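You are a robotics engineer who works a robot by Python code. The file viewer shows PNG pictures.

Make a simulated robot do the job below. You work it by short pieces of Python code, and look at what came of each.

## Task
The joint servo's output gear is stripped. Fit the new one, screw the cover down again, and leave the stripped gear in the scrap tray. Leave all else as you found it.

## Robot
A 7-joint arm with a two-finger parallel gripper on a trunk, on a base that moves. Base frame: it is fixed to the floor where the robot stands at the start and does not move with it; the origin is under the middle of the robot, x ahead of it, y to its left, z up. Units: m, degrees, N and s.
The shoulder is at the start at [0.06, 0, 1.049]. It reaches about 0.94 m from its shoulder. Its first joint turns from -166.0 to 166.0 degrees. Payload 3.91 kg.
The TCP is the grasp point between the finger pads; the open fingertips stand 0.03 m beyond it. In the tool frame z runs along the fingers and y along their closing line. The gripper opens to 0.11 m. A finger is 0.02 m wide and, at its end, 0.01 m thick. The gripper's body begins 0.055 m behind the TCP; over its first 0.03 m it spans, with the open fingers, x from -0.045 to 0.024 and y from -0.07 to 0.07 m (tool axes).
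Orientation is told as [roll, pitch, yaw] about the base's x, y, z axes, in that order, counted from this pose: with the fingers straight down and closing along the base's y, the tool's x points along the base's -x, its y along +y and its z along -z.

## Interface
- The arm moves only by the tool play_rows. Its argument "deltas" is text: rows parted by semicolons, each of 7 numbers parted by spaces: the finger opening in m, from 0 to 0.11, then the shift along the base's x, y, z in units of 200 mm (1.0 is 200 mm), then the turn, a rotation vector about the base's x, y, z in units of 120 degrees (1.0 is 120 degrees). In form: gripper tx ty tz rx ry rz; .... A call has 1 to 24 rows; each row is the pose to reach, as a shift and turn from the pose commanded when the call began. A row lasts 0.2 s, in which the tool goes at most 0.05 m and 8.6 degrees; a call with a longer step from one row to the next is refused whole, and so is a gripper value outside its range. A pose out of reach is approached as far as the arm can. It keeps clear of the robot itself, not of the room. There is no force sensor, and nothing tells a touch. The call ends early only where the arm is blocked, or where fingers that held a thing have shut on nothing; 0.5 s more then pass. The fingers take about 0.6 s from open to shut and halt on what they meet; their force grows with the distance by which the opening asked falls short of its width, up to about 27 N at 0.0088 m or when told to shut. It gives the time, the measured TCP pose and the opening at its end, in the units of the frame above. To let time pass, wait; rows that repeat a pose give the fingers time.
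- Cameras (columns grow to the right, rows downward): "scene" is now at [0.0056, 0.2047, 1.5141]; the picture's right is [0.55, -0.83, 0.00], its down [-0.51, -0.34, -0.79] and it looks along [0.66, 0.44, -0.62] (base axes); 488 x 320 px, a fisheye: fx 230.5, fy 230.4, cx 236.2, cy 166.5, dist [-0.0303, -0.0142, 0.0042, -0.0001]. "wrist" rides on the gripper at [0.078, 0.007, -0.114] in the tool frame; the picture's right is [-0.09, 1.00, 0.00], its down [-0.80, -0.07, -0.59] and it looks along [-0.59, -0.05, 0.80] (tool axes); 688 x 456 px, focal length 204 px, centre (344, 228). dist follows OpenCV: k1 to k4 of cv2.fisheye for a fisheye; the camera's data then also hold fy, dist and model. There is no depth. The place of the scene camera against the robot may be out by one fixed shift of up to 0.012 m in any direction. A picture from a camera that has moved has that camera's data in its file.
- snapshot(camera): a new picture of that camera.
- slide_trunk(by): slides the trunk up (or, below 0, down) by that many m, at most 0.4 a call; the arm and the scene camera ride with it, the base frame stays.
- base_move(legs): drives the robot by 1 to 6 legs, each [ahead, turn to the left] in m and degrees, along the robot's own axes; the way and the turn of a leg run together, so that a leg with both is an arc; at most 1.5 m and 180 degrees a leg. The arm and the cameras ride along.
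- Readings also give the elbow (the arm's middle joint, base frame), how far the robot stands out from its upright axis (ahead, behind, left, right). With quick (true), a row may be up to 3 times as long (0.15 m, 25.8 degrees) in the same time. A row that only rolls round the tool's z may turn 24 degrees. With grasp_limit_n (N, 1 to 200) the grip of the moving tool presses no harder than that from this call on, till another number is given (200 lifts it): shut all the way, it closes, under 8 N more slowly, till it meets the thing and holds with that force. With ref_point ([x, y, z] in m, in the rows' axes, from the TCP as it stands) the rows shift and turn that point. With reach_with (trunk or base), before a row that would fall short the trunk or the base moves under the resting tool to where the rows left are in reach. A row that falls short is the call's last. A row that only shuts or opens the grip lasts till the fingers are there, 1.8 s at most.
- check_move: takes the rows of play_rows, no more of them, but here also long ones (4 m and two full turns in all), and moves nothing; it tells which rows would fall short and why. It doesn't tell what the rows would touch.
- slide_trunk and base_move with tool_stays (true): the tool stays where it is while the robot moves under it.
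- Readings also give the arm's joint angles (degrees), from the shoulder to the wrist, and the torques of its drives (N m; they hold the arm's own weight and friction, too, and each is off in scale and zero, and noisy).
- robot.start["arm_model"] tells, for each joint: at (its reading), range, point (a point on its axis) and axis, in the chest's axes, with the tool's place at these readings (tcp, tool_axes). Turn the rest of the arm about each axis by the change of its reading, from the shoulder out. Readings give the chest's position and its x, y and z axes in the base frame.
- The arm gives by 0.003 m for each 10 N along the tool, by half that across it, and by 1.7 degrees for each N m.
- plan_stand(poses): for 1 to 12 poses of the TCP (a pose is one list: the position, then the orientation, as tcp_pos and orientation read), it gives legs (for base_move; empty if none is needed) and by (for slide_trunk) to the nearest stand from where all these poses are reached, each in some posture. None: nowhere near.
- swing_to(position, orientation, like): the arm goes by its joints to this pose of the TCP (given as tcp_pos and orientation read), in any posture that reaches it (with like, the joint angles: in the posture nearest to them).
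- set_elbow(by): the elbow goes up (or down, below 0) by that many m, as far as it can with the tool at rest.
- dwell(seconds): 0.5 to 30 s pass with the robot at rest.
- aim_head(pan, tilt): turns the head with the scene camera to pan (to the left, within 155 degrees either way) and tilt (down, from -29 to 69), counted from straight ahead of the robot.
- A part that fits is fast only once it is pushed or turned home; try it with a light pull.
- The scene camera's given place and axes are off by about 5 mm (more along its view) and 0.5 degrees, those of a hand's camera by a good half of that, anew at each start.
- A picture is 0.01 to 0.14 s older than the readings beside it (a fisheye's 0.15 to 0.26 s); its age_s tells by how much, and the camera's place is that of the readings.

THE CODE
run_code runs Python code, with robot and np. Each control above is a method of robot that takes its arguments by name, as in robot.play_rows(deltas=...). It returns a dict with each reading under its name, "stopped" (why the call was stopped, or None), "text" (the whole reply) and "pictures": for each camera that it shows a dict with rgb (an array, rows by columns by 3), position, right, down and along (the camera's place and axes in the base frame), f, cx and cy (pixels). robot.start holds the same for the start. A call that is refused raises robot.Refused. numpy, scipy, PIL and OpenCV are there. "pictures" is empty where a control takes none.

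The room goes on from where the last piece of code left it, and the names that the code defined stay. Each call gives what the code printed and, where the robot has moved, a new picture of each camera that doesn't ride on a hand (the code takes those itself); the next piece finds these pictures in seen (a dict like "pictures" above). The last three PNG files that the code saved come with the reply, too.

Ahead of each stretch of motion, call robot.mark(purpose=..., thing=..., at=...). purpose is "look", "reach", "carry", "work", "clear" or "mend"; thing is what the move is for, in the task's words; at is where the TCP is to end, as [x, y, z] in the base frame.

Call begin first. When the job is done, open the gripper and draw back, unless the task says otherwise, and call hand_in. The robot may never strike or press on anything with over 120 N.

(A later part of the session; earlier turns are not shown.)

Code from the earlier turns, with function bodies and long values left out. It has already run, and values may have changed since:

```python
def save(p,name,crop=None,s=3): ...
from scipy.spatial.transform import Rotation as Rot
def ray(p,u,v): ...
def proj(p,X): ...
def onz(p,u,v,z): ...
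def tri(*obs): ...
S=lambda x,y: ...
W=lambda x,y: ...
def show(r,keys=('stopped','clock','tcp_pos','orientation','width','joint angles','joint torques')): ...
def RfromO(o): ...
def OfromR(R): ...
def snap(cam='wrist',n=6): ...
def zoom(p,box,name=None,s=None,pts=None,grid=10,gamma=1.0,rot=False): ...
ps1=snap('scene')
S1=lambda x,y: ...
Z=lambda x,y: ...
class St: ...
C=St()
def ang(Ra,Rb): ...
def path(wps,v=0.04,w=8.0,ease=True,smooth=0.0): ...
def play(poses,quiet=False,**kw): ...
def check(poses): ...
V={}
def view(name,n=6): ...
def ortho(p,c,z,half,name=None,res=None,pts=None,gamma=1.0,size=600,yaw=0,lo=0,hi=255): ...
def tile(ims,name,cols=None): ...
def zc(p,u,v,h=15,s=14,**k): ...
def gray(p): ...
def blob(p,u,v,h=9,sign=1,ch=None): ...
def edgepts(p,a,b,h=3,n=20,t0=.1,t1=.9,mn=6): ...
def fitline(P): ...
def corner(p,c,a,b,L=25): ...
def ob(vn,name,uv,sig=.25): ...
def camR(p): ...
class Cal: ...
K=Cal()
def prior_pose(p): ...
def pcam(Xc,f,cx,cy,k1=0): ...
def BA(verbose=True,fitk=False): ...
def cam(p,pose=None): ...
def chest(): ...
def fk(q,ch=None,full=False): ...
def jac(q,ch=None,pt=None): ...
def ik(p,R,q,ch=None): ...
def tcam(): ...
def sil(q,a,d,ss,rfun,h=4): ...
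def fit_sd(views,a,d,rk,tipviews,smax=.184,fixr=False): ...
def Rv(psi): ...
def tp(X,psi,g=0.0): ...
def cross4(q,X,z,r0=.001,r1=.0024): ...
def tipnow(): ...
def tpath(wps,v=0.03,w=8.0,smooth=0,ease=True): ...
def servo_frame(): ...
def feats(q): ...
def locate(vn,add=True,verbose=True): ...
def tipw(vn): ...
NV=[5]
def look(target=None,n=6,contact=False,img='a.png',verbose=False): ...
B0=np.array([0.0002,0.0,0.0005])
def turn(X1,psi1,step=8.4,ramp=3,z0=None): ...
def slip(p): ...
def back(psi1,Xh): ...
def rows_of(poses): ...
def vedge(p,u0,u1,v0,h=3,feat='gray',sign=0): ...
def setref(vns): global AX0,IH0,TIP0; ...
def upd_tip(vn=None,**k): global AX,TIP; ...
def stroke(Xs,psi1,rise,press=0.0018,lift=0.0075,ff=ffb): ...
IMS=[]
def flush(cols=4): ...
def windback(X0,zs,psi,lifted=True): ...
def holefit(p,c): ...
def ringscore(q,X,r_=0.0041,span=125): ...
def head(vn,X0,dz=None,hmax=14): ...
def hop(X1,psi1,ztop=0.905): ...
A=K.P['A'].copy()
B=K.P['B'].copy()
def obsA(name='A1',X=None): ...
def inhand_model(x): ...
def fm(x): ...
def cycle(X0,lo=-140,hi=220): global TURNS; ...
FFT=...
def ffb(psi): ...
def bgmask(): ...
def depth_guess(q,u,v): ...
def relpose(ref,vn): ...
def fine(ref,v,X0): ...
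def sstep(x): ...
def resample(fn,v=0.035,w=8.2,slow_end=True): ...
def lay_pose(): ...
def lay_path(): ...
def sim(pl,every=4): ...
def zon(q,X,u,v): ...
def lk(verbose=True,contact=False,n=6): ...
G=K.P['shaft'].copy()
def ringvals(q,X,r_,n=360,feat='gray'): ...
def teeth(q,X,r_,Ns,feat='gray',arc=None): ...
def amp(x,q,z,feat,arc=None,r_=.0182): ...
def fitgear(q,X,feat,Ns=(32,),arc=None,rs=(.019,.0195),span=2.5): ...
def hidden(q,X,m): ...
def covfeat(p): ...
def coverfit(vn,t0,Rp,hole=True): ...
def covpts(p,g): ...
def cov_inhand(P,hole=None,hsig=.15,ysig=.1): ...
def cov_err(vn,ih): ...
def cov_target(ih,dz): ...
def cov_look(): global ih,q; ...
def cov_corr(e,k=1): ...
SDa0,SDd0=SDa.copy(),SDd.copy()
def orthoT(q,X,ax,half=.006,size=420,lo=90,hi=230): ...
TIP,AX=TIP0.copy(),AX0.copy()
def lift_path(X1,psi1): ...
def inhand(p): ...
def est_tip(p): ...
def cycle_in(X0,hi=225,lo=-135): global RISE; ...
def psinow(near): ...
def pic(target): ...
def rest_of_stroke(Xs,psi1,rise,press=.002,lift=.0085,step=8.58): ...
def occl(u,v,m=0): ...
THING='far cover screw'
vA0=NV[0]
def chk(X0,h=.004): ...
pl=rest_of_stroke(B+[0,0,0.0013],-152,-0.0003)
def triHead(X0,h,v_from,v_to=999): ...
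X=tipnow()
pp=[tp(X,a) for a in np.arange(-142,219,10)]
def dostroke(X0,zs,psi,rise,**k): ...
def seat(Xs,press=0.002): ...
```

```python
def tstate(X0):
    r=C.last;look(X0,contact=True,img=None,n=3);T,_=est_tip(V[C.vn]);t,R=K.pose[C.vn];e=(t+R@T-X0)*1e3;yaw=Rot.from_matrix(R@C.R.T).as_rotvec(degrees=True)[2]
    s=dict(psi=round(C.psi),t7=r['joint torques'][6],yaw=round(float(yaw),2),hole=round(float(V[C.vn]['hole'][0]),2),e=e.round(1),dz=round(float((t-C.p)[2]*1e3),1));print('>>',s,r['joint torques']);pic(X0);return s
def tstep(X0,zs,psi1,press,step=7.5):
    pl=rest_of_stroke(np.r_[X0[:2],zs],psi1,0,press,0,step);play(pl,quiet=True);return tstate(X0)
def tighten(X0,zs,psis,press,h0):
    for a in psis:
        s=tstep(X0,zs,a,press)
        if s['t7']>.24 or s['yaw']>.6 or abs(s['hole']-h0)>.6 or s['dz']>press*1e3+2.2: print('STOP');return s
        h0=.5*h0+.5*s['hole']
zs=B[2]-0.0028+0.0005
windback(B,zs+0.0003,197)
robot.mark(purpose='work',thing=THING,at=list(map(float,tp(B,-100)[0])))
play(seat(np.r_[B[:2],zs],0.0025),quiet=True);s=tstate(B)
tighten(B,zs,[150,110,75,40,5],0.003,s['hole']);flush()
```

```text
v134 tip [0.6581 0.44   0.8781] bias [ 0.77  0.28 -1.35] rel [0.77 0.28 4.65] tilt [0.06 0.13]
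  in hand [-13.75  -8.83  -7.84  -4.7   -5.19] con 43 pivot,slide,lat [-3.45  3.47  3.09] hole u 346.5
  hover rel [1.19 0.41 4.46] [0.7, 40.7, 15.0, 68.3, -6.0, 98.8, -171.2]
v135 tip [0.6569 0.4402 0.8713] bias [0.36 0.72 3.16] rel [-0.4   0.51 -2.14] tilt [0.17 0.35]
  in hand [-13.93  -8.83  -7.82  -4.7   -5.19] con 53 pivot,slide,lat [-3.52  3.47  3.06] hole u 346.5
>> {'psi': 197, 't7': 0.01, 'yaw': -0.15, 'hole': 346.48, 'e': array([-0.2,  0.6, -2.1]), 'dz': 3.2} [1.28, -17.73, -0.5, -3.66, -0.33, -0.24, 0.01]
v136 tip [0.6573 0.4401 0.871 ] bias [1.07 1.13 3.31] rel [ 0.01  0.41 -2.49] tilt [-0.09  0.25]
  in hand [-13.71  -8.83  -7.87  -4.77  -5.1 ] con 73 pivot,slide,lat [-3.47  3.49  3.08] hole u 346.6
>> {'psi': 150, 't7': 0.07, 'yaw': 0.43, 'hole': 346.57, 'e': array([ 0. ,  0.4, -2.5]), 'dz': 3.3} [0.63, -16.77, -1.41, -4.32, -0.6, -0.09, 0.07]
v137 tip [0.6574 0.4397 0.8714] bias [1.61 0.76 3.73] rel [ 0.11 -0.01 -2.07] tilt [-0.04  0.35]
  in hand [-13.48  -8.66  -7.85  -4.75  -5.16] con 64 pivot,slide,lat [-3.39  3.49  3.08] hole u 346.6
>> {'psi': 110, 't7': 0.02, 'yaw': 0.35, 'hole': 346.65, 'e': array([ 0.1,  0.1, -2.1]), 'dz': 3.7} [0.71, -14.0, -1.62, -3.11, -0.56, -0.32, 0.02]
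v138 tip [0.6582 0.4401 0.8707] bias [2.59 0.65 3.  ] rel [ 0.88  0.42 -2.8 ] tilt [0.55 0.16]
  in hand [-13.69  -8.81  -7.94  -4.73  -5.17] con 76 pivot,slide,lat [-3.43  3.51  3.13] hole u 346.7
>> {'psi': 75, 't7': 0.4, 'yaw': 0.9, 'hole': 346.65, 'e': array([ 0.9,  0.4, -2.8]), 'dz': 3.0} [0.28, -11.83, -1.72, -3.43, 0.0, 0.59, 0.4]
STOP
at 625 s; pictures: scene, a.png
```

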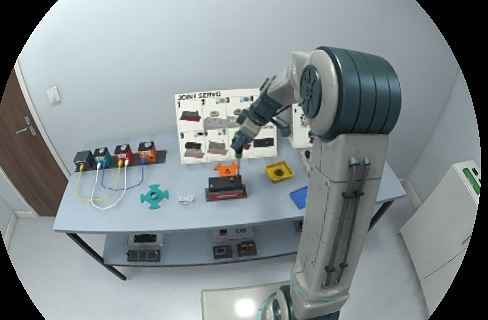

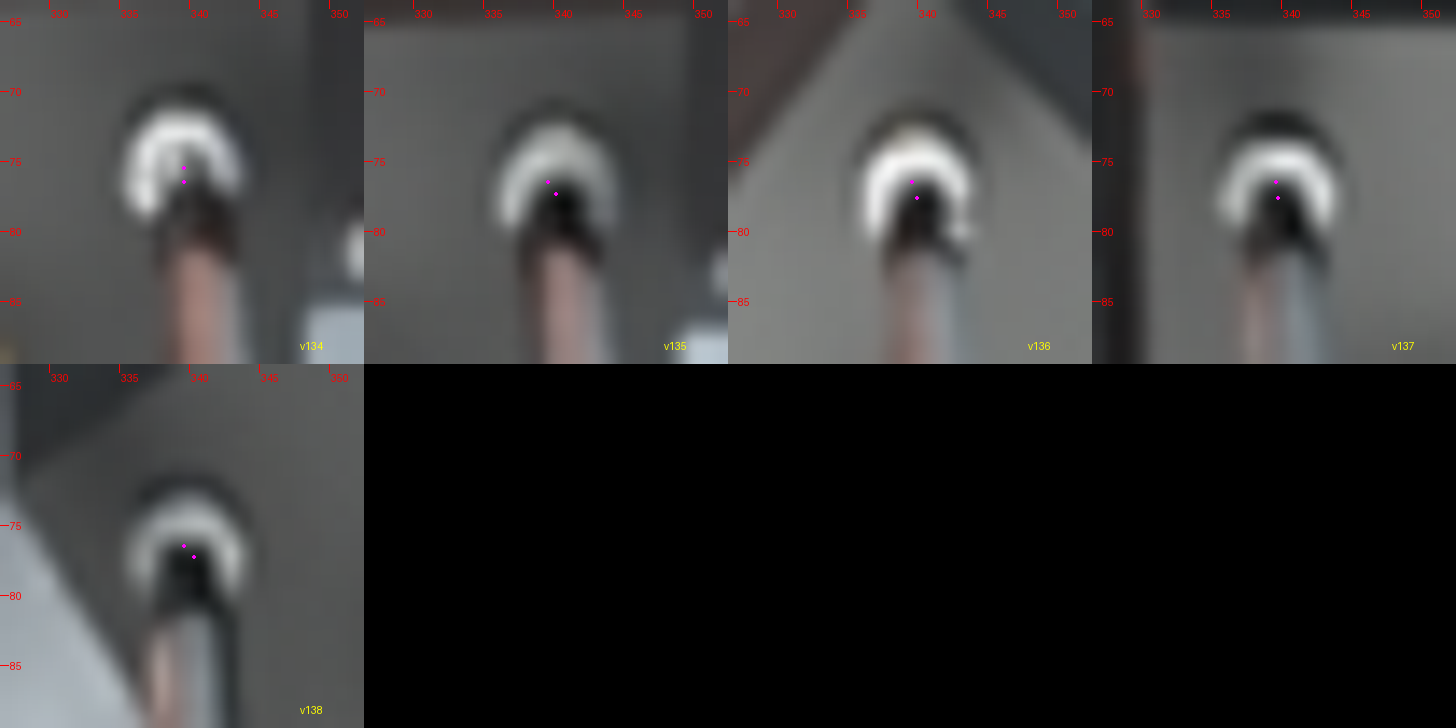

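```python
zs=B[2]-0.0026
s=tstep(B,zs,70,0.004,step=2.5);flush()
```

```text
v139 tip [0.6573 0.4398 0.8708] bias [1.74 0.26 4.45] rel [ 0.01  0.08 -2.65] tilt [0.8  0.26]
  in hand [-13.53  -8.8   -7.91  -4.79  -5.19] con 67 pivot,slide,lat [-3.39  3.51  3.11] hole u 346.7
>> {'psi': 70, 't7': 0.43, 'yaw': 1.2, 'hole': 346.69, 'e': array([ 0.1,  0.2, -2.7]), 'dz': 4.4} [0.34, -9.71, -1.79, -2.13, -0.19, 0.37, 0.43]
at 625 s; pictures: scene, a.png
```

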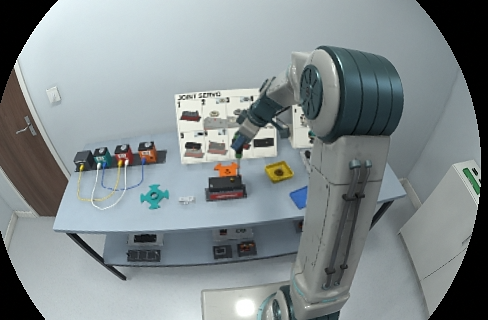

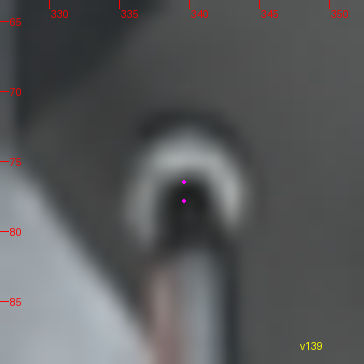

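```python
s=tstep(B,zs,64,0.004,step=3);flush()
```

```text
v140 tip [0.6572 0.4397 0.8706] bias [1.66 0.07 4.22] rel [-0.1  -0.03 -2.88] tilt [0.72 0.42]
  in hand [-13.2   -8.74  -7.89  -4.83  -5.21] con 63 pivot,slide,lat [-3.29  3.51  3.12] hole u 346.7
>> {'psi': 64, 't7': 0.49, 'yaw': 0.87, 'hole': 346.68, 'e': array([ 0.1,  0.3, -2.9]), 'dz': 4.1} [1.12, -9.61, -1.73, -2.41, -0.41, 0.38, 0.49]
at 626 s; pictures: scene, a.png
```

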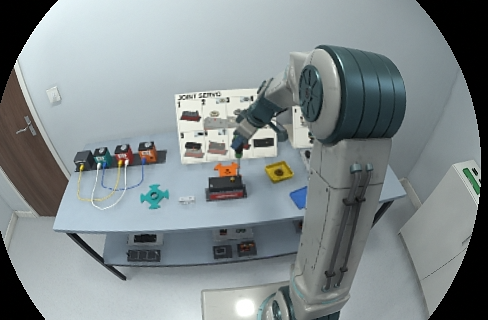

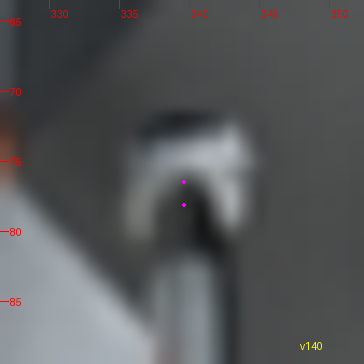

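```python
s=tstep(B,zs,57,0.004,step=3.5)
if s['t7']<0.66 and abs(s['hole']-346.7)<.6: s=tstep(B,zs,50,0.004,step=3.5)
flush()
```

```text
v141 tip [0.6571 0.4396 0.8708] bias [ 1.54 -0.11  4.43] rel [-0.24 -0.12 -2.67] tilt [0.48 0.17]
  in hand [-13.33  -8.77  -7.81  -4.79  -5.18] con 52 pivot,slide,lat [-3.31  3.47  3.09] hole u 346.8
>> {'psi': 57, 't7': 0.39, 'yaw': 1.31, 'hole': 346.75, 'e': array([-0. ,  0.2, -2.7]), 'dz': 4.4} [0.72, -9.53, -2.16, -2.12, -0.13, -0.02, 0.39]
v142 tip [0.6571 0.4396 0.8711] bias [ 1.58 -0.21  4.73] rel [-0.21 -0.15 -2.37] tilt [0.56 0.12]
  in hand [-13.23  -8.74  -7.84  -4.8   -5.15] con 66 pivot,slide,lat [-3.29  3.48  3.11] hole u 346.7
>> {'psi': 50, 't7': 0.4, 'yaw': 1.19, 'hole': 346.69, 'e': array([ 0.1,  0.2, -2.4]), 'dz': 4.7} [0.76, -10.09, -2.33, -3.45, -0.06, 0.45, 0.4]
at 628 s; pictures: scene, a.png
```

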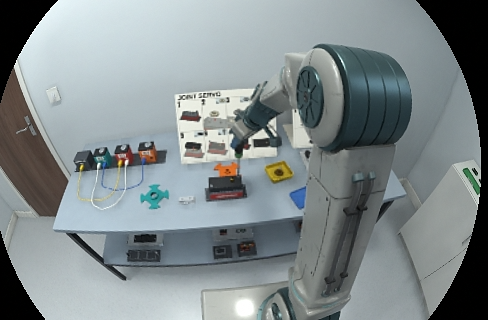

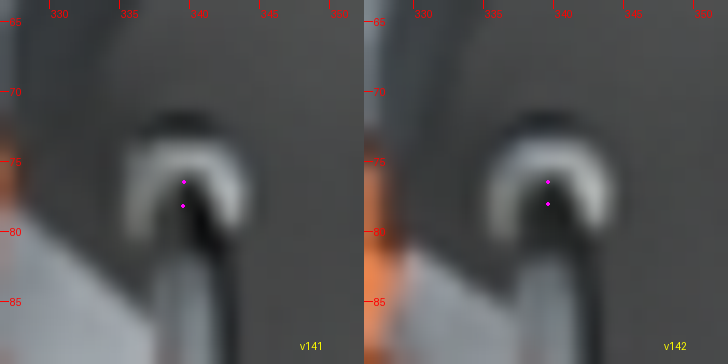

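```python
THING='near cover screw';CUR='A';FFT['A']=([-165,0,60,125,170,225],[.5,1.5,1.5,1.0,.4,.2],[.4,-.8,0,1.2,1.0,0])
robot.mark(purpose='carry',thing='screwdriver to the near cover screw',at=list(map(float,tp(A+[0,0,.005],135)[0])))
up=[(C.p+[0,0,k],C.R,0) for k in(.004,.011)];sv=C.p.copy();C.p=up[-1][0];pl=hop(A+[-0.0008,0.0005,0.0055],135,0.902);C.p=sv
check(up+pl);play(up+pl);q=look(A,img=None);vB0=NV[0];upd_tip();pic(A);print((tipw(C.vn)-A)*1e3)
X=onz(q,*blob(q,*proj(q,B)[0],9,1,2),B[2]);print((X-B)*1e3,[cross4(q,X,X[2]-dz) for dz in(.0007,.0015)]);IMS.append(ortho(q,B,B[2],.007,size=364,lo=100));flush()
```

```text
every row is in reach
t 630.8 tcp [0.6068, 0.5264, 1.061] [0.1, -26.9, 135.1] err mm [-0.9  0.9  0.7] deg [-0.11 -0.1   0.15] w 0.0319 
   q [-3.7, 28.0, 8.6, 89.2, 21.7, 74.5, -119.1] tau [0.29, -18.8, -0.69, -6.4, 0.52, 0.26, 0.05]
v143 tip [0.6029 0.5303 0.8792] bias [0.46 0.05 0.28] rel [-0.34  0.55  5.78] tilt [ 0.16 -0.11]
  in hand [-13.91  -8.69  -7.84  -4.97  -5.37] con -25 pivot,slide,lat [-3.22  3.52  3.11] hole u 346.7
[-0.7777  0.9895  5.7229]
Traceback (most recent call last):
  File "code111", line 6, in <module>
    X=onz(q,*blob(q,*proj(q,B)[0],9,1,2),B[2]);print((X-B)*1e3,[cross4(q,X,X[2]-dz) for dz in(.0007,.0015)]);IMS.append(ortho(q,B,B[2],.007,size=364,lo=100));flush()
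TypeError: Value after * must be an iterable, not NoneType
at 631 s; pictures: scene
```

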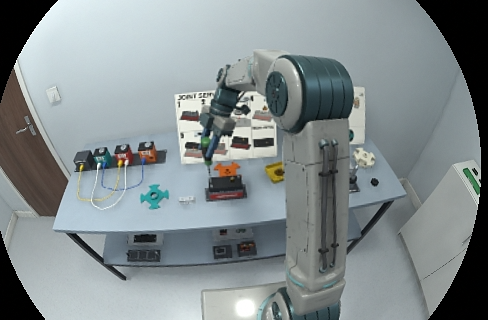

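```python
zs=A[2]-0.0026+0.0005
robot.mark(purpose='work',thing=THING,at=list(map(float,tp(A,-100)[0])))
play(seat(np.r_[A[:2],zs],0.0025),quiet=True);s=tstate(A)
if s['e'][2]<-0.8: tighten(A,zs-0.0002,[85,45,10,-25,-60,-95,-130],0.003,s['hole'])
flush(5);triHead(B,0,vB0)
```

```text
v144 tip [0.6029 0.5295 0.8713] bias [0.29 0.3  3.  ] rel [-0.42 -0.19 -2.1 ] tilt [-0.14  0.05]
  in hand [-13.    -8.72  -7.85  -4.89  -5.33] con 27 pivot,slide,lat [-3.2   3.51  3.13] hole u 346.7
>> {'psi': 135, 't7': -0.12, 'yaw': -0.02, 'hole': 346.7, 'e': array([-0.4, -0.2, -2.1]), 'dz': 3.0} [1.0, -16.46, -0.73, -4.85, 0.09, -0.33, -0.12]
v145 tip [0.6033 0.5305 0.8714] bias [1.55 1.23 3.72] rel [ 0.04  0.77 -2.08] tilt [0.16 0.37]
  in hand [-11.68  -9.01  -8.04  -4.8   -5.13] con 4 pivot,slide,lat [-3.38  3.51  3.21] hole u 346.7
>> {'psi': 85, 't7': -0.03, 'yaw': -0.04, 'hole': 346.75, 'e': array([-0. ,  0.2, -2.1]), 'dz': 3.7} [1.23, -11.71, -1.62, -3.63, -0.4, -0.12, -0.03]
v146 tip [0.6041 0.5304 0.871 ] bias [2.47 0.47 3.32] rel [ 0.77  0.67 -2.48] tilt [0.57 0.19]
  in hand [-13.96  -9.14  -8.01  -4.77  -5.14] con 60 pivot,slide,lat [-3.5   3.53  3.16] hole u 346.8
>> {'psi': 45, 't7': 0.06, 'yaw': 0.59, 'hole': 346.8, 'e': array([ 0.2,  0.1, -2.5]), 'dz': 3.2} [0.42, -9.43, -1.42, -3.62, 0.04, 0.45, 0.06]
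v147 tip [0.6042 0.5298 0.8711] bias [ 2.63 -0.57  3.44] rel [ 0.93  0.1  -2.36] tilt [ 0.46 -0.41]
  in hand [-14.13  -9.15  -8.05  -4.87  -5.23] con 91 pivot,slide,lat [-3.56  3.57  3.16] hole u 346.9
>> {'psi': 10, 't7': 0.33, 'yaw': 0.82, 'hole': 346.94, 'e': array([-0. , -0.1, -2.4]), 'dz': 3.4} [0.55, -10.1, -2.13, -4.1, 0.5, 0.24, 0.33]
STOP
heights [-0.16, 0.05] [-0.76  0.24  1.03]
at 637 s; pictures: scene, a.png
```

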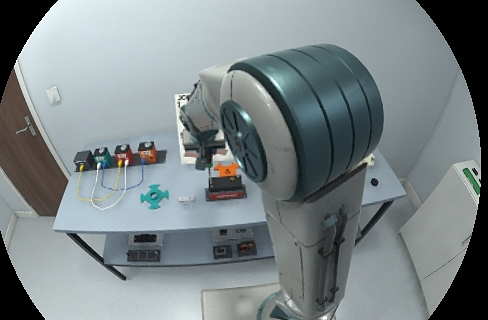

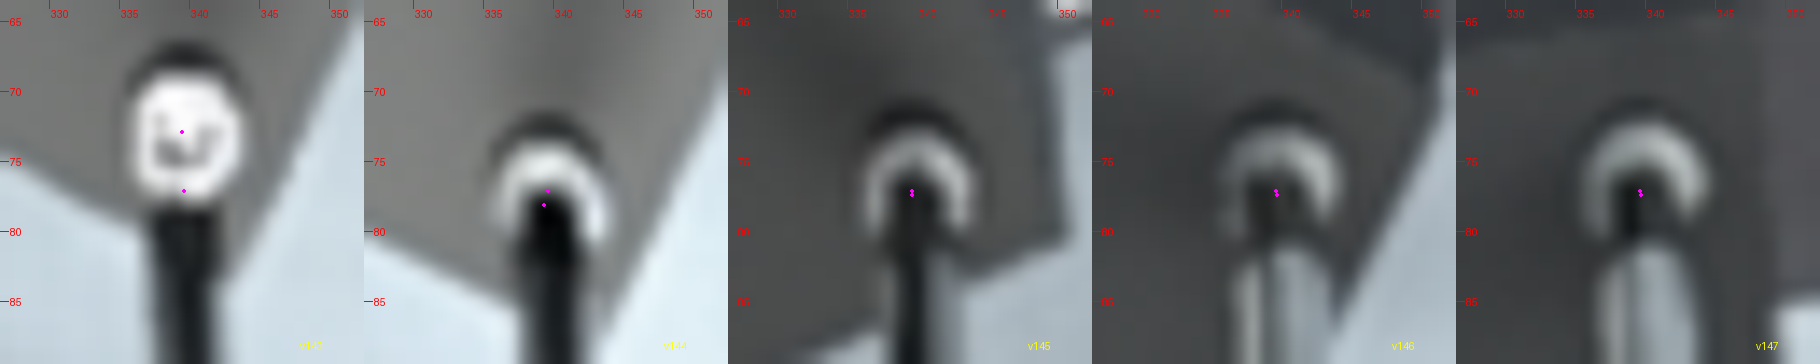

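```python
zs=A[2]-0.0025
s=tstep(A,zs,-2,0.004,step=4)
if s['t7']<0.66: s=tstep(A,zs,-12,0.004,step=4)
flush()
```

```text
v148 tip [0.6042 0.5292 0.8708] bias [ 2.65 -1.27  4.39] rel [ 0.96 -0.49 -2.61] tilt [ 0.55 -0.22]
  in hand [-14.03  -9.12  -8.05  -4.95  -5.31] con 84 pivot,slide,lat [-3.53  3.59  3.15] hole u 346.9
>> {'psi': -2, 't7': 0.4, 'yaw': 0.96, 'hole': 346.86, 'e': array([ 0.1, -0.5, -2.7]), 'dz': 4.3} [0.44, -9.1, -2.21, -2.83, 0.6, 0.6, 0.4]
v149 tip [0.604  0.5295 0.8707] bias [ 2.38 -0.92  4.26] rel [ 0.75 -0.21 -2.74] tilt [ 0.59 -0.31]
  in hand [-13.74  -8.79  -8.11  -5.    -5.35] con 75 pivot,slide,lat [-3.43  3.61  3.2 ] hole u 346.9
>> {'psi': -12, 't7': 0.43, 'yaw': 1.18, 'hole': 346.85, 'e': array([ 0.1, -0.1, -2.8]), 'dz': 4.2} [0.73, -9.77, -2.66, -2.35, 0.61, 0.48, 0.43]
at 639 s; pictures: scene, a.png
```

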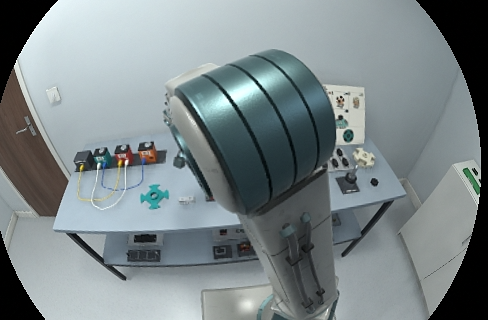

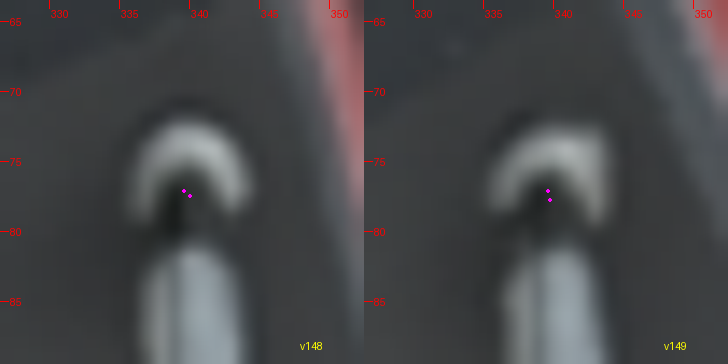

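```python
SDa,SDd=SDa0.copy(),SDd0.copy();upd_tip()
pL,RL,pit=lay_pose();print(pL,pit)
up=[(C.p+[0,0,k],C.R,0) for k in(.004,.012)];sv=C.p.copy();C.p=up[-1][0]
X0=tipnow();X1=pL+RL@TIP+[0,0,0.04];psi0=C.psi;p0=OfromR(Rv(0))[1];dR_=RfromO([0,p0,psi0]).T@C.R
def fn(s):
    Rr=RfromO([0,p0+(pit-p0)*sstep((s-.15)/.85),psi0+(-75.7-psi0)*min(1,s/.6)])@Rot.from_rotvec(Rot.from_matrix(dR_).as_rotvec()*(1-s)).as_matrix()
    X=X0+(X1-X0)*sstep((s-.05)/.45);X[2]=X0[2]+(0.905-X0[2])*sstep(s/.15)+(X1[2]-0.905)*sstep((s-.55)/.45)
    return (X-Rr@TIP,Rr,0)
pl=up+resample(fn);C.p=sv;check(pl);sim(pl+[(pL,RL,0)],5)
robot.mark(purpose='carry',thing='screwdriver',at=list(map(float,pL)))
play(pl);q=look(None,img=None,verbose=True);upd_tip();vF=C.vn
tile([zc(qq,*proj(qq,X)[0],15,14,gamma=.7,pts=proj(qq,[X])) for qq in(q,cam('v3')) for X in(A,B,G)],'b.png',3)
tile([zoom(qq,(370,20,520,200),s=4,gamma=.7,grid=20) for qq in(q,cam('v3'))],'a.png')
```

```text
in hand [-13.74  -8.79  -8.11  -5.    -5.35] con 75 pivot,slide,lat [-3.41  3.61  3.21] hole u 346.9
lowest 0.8017341080026109
[0.5803 0.3303 0.8257] 59.16602115488671
every row is in reach
0 [-61.  18. -38. 111. -15.  38.  61.] [0.24 0.39 1.4 ] [0.5  0.55 1.23]
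5 [-66.  19. -44. 104. -11.  56.  81.] [0.23 0.4  1.4 ] [0.51 0.57 1.27]
10 [-46.  16. -44. 109.  17.  62.  71.] [0.26 0.35 1.41] [0.58 0.41 1.27]
15 [-13.  30. -37. 118.  56.  73.  30.] [0.38 0.33 1.36] [0.61 0.22 1.12]
20 [  4.  56. -25. 111.  69.  84.   8.] [0.5  0.29 1.24] [0.62 0.16 0.93]
t 643.7 tcp [0.5808, 0.3335, 0.8639] [0.4, 59.2, -75.3] err mm [ 0.5  3.2 -1.8] deg [ 0.08 -0.19  0.06] w 0.0319 
   q [3.2, 50.2, -26.0, 112.7, 67.2, 85.0, 11.2] tau [0.65, -19.76, -3.47, -2.39, 0.24, 1.44, -0.03]
v150 dpose [-0.4   0.93  0.18 -0.16 -0.04 -0.1 ] {'shaft': (-0.3, 0.2), 'bBR': (0.1, 0.2), 'h1': (-0.1, -0.0), 'h2': (-0.1, -0.0), 'sq': (-0.1, -0.2)} edges [9, 14, 14, 14]
v150 tip [0.5357 0.5085 0.8452] bias [-0.06  3.12 -1.47] tilt [-14.22  55.36]
  in hand [-12.73  -8.96  -7.95  -5.36  -6.17] con 85 pivot,slide,lat [-3.05  3.65  3.19] hole u 346.7
at 644 s; pictures: scene, b.png, a.png
```

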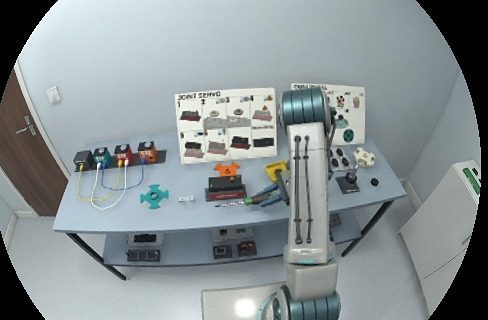

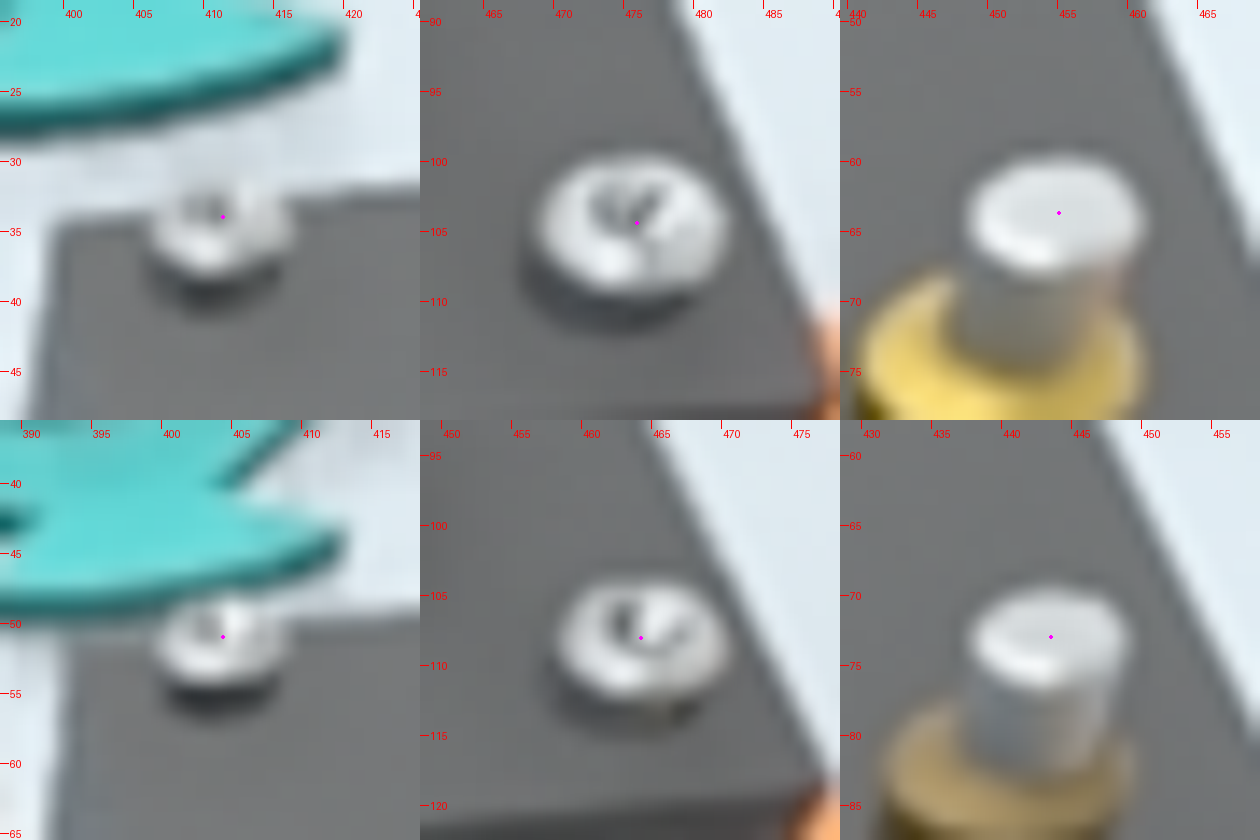

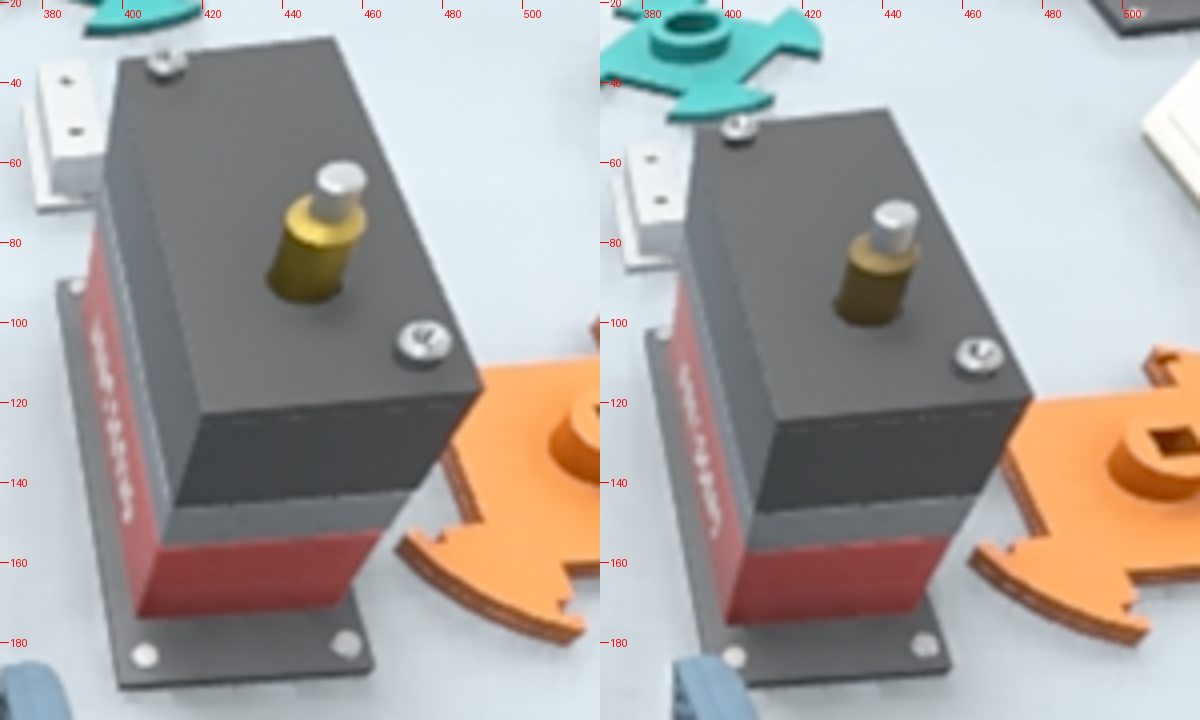

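```python
pL,RL,pit=lay_pose();pL2=pL+[0,-0.002,0.0]
play(path([(pL2+[0,0,.003],RL,0)],v=0.016)+[(pL2,RL,0)])
pe=np.array([0.53,0.25,1.0])
robot.mark(purpose='clear',thing='screwdriver',at=list(map(float,pe)))
first=[(pL2,RL,0.05),(pL2+[0,0,.012],RL,0.055)];C_=(C.p.copy(),C.g);C.p,C.g=first[-1][0],0.055
pl=first+path([(pL2+[0,-0.005,.06],RL,0.07),(pe,RfromO([0,35,-75.7]),0.11)],v=0.035,smooth=1);C.p,C.g=C_
play(pl);HOLDING=None;q=lk();zoom(q,(200,0,688,290),'a.png',s=3,grid=0,pts=proj(q,[SDa0,K.P['sdhole']]))
p=snap('scene',8);tile([zoom(x,(60,80,400,240),s=4,grid=0) for x in(ps1,p)],'b.png',1)
```

```text
lowest 0.801756479031409
t 645.1 tcp [0.5814, 0.3293, 0.8241] [0.5, 59.5, -75.1] err mm [ 1.1  1.  -1.5] deg [ 0.04 -0.25  0.17] w 0.0319 
   q [4.4, 55.9, -25.1, 110.7, 69.2, 84.4, 7.5] tau [0.21, -20.52, -3.71, -1.41, 0.09, 1.26, -0.03]
t 647.6 tcp [0.5303, 0.2504, 0.9998] [0.1, 34.9, -76.0] err mm [ 0.3  0.4 -0.2] deg [-0.08 -0.1  -0.36] w 0.1101 
   q [-8.9, 21.4, -45.1, 122.0, 43.2, 74.4, 26.7] tau [0.7, -12.17, -3.0, -4.78, 0.27, 0.8, 0.01]
v151 dpose [-0.49  0.66  0.26  0.08 -0.04  0.16] {'shaft': (0.2, 0.2), 'bFR': (-0.1, -0.0), 'bBR': (-0.1, -0.1), 'sq': (-0.1, -0.1)} edges [14, 14, 13]
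v151 tcp [0.5298 0.2513 1.    ] vs cmd [-0.25  1.3  -0.01] [-0.02 -0.12 -0.17]
at 648 s; pictures: scene, a.png, b.png
```

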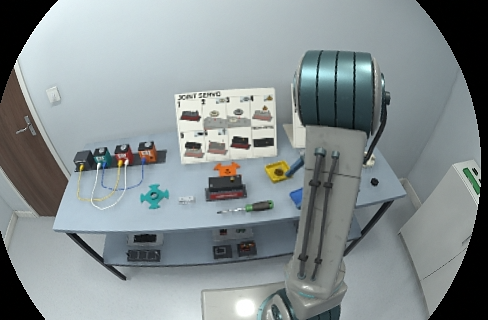

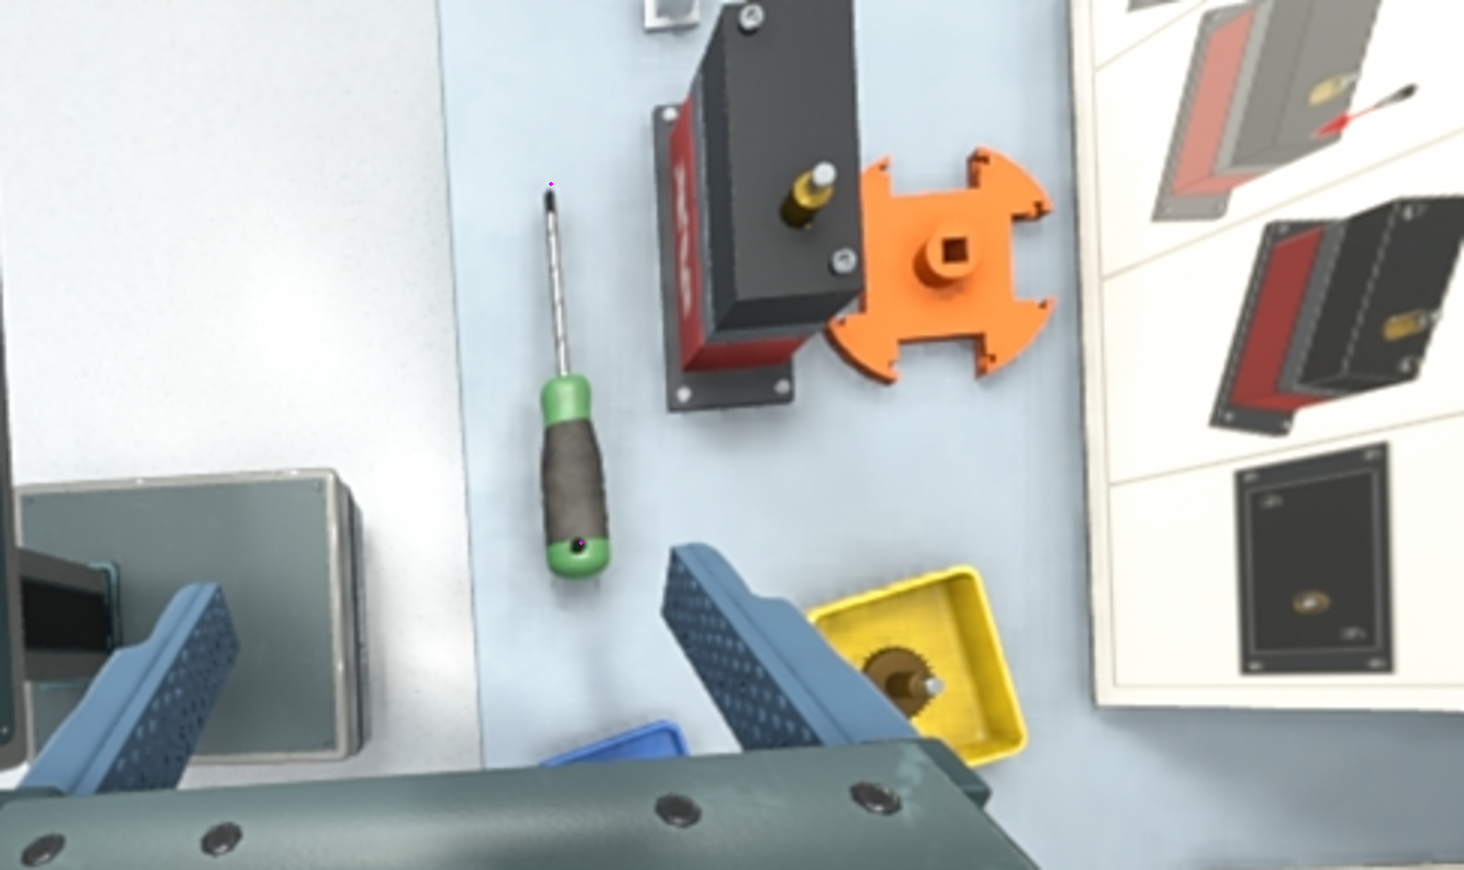

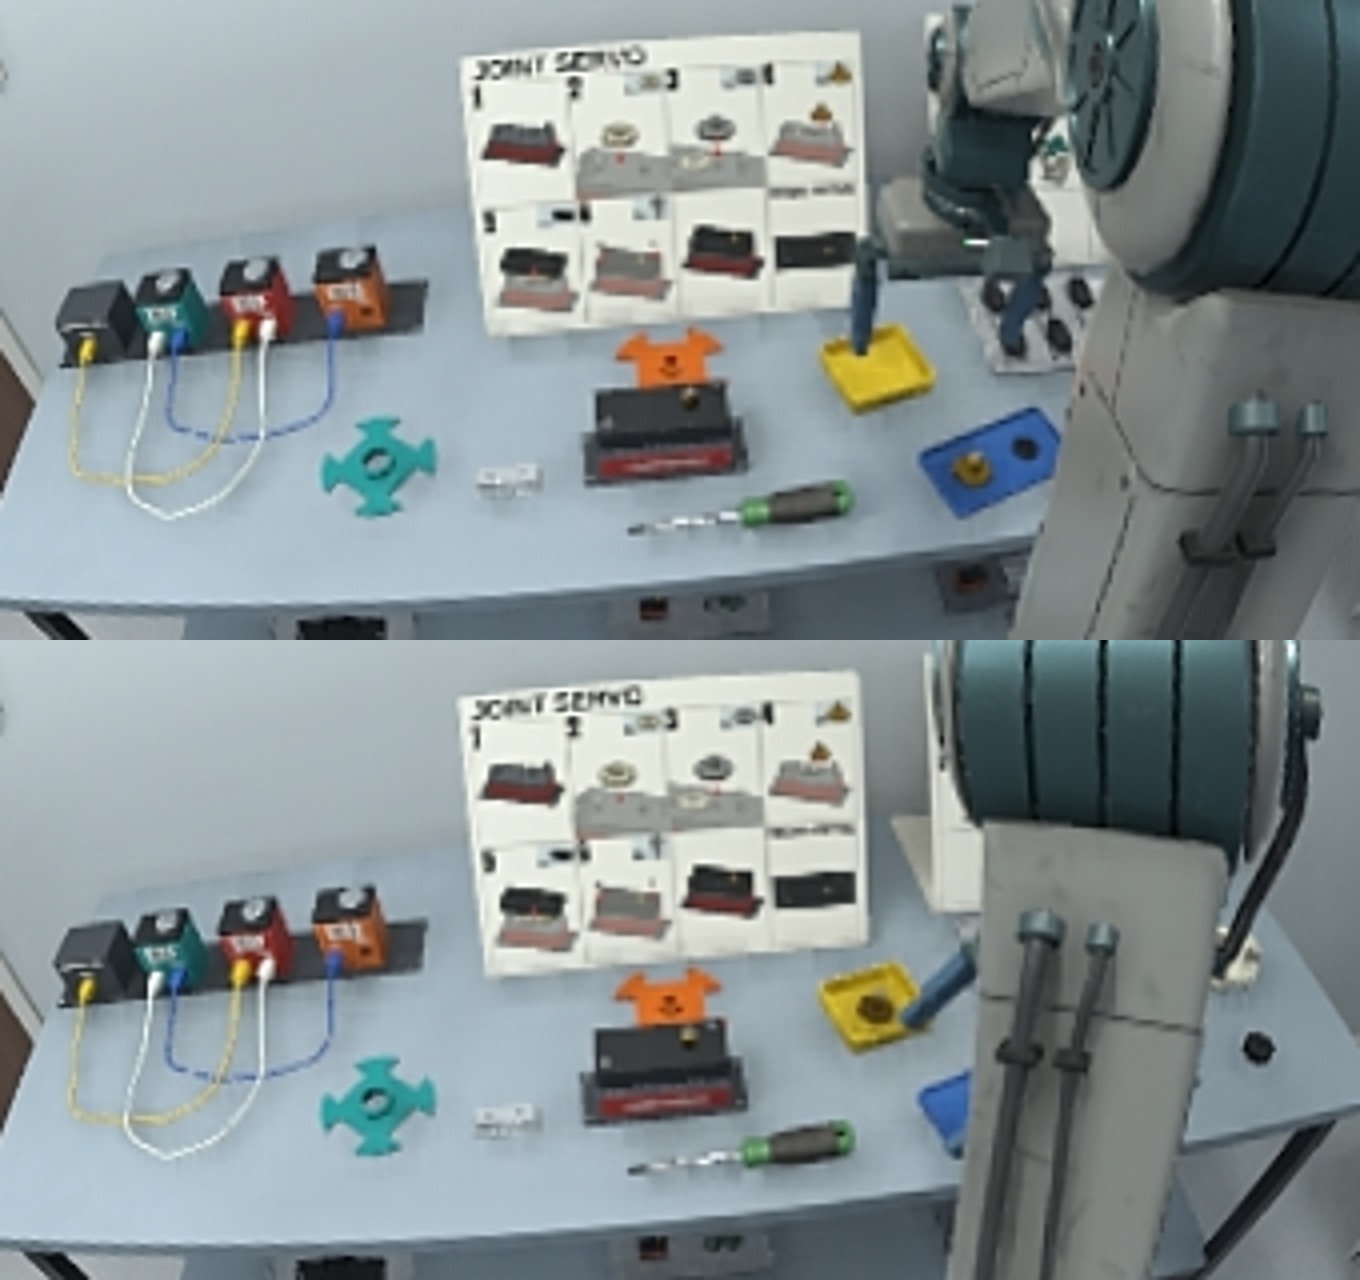

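Request:
hand_in()

```text
Handed in.
```

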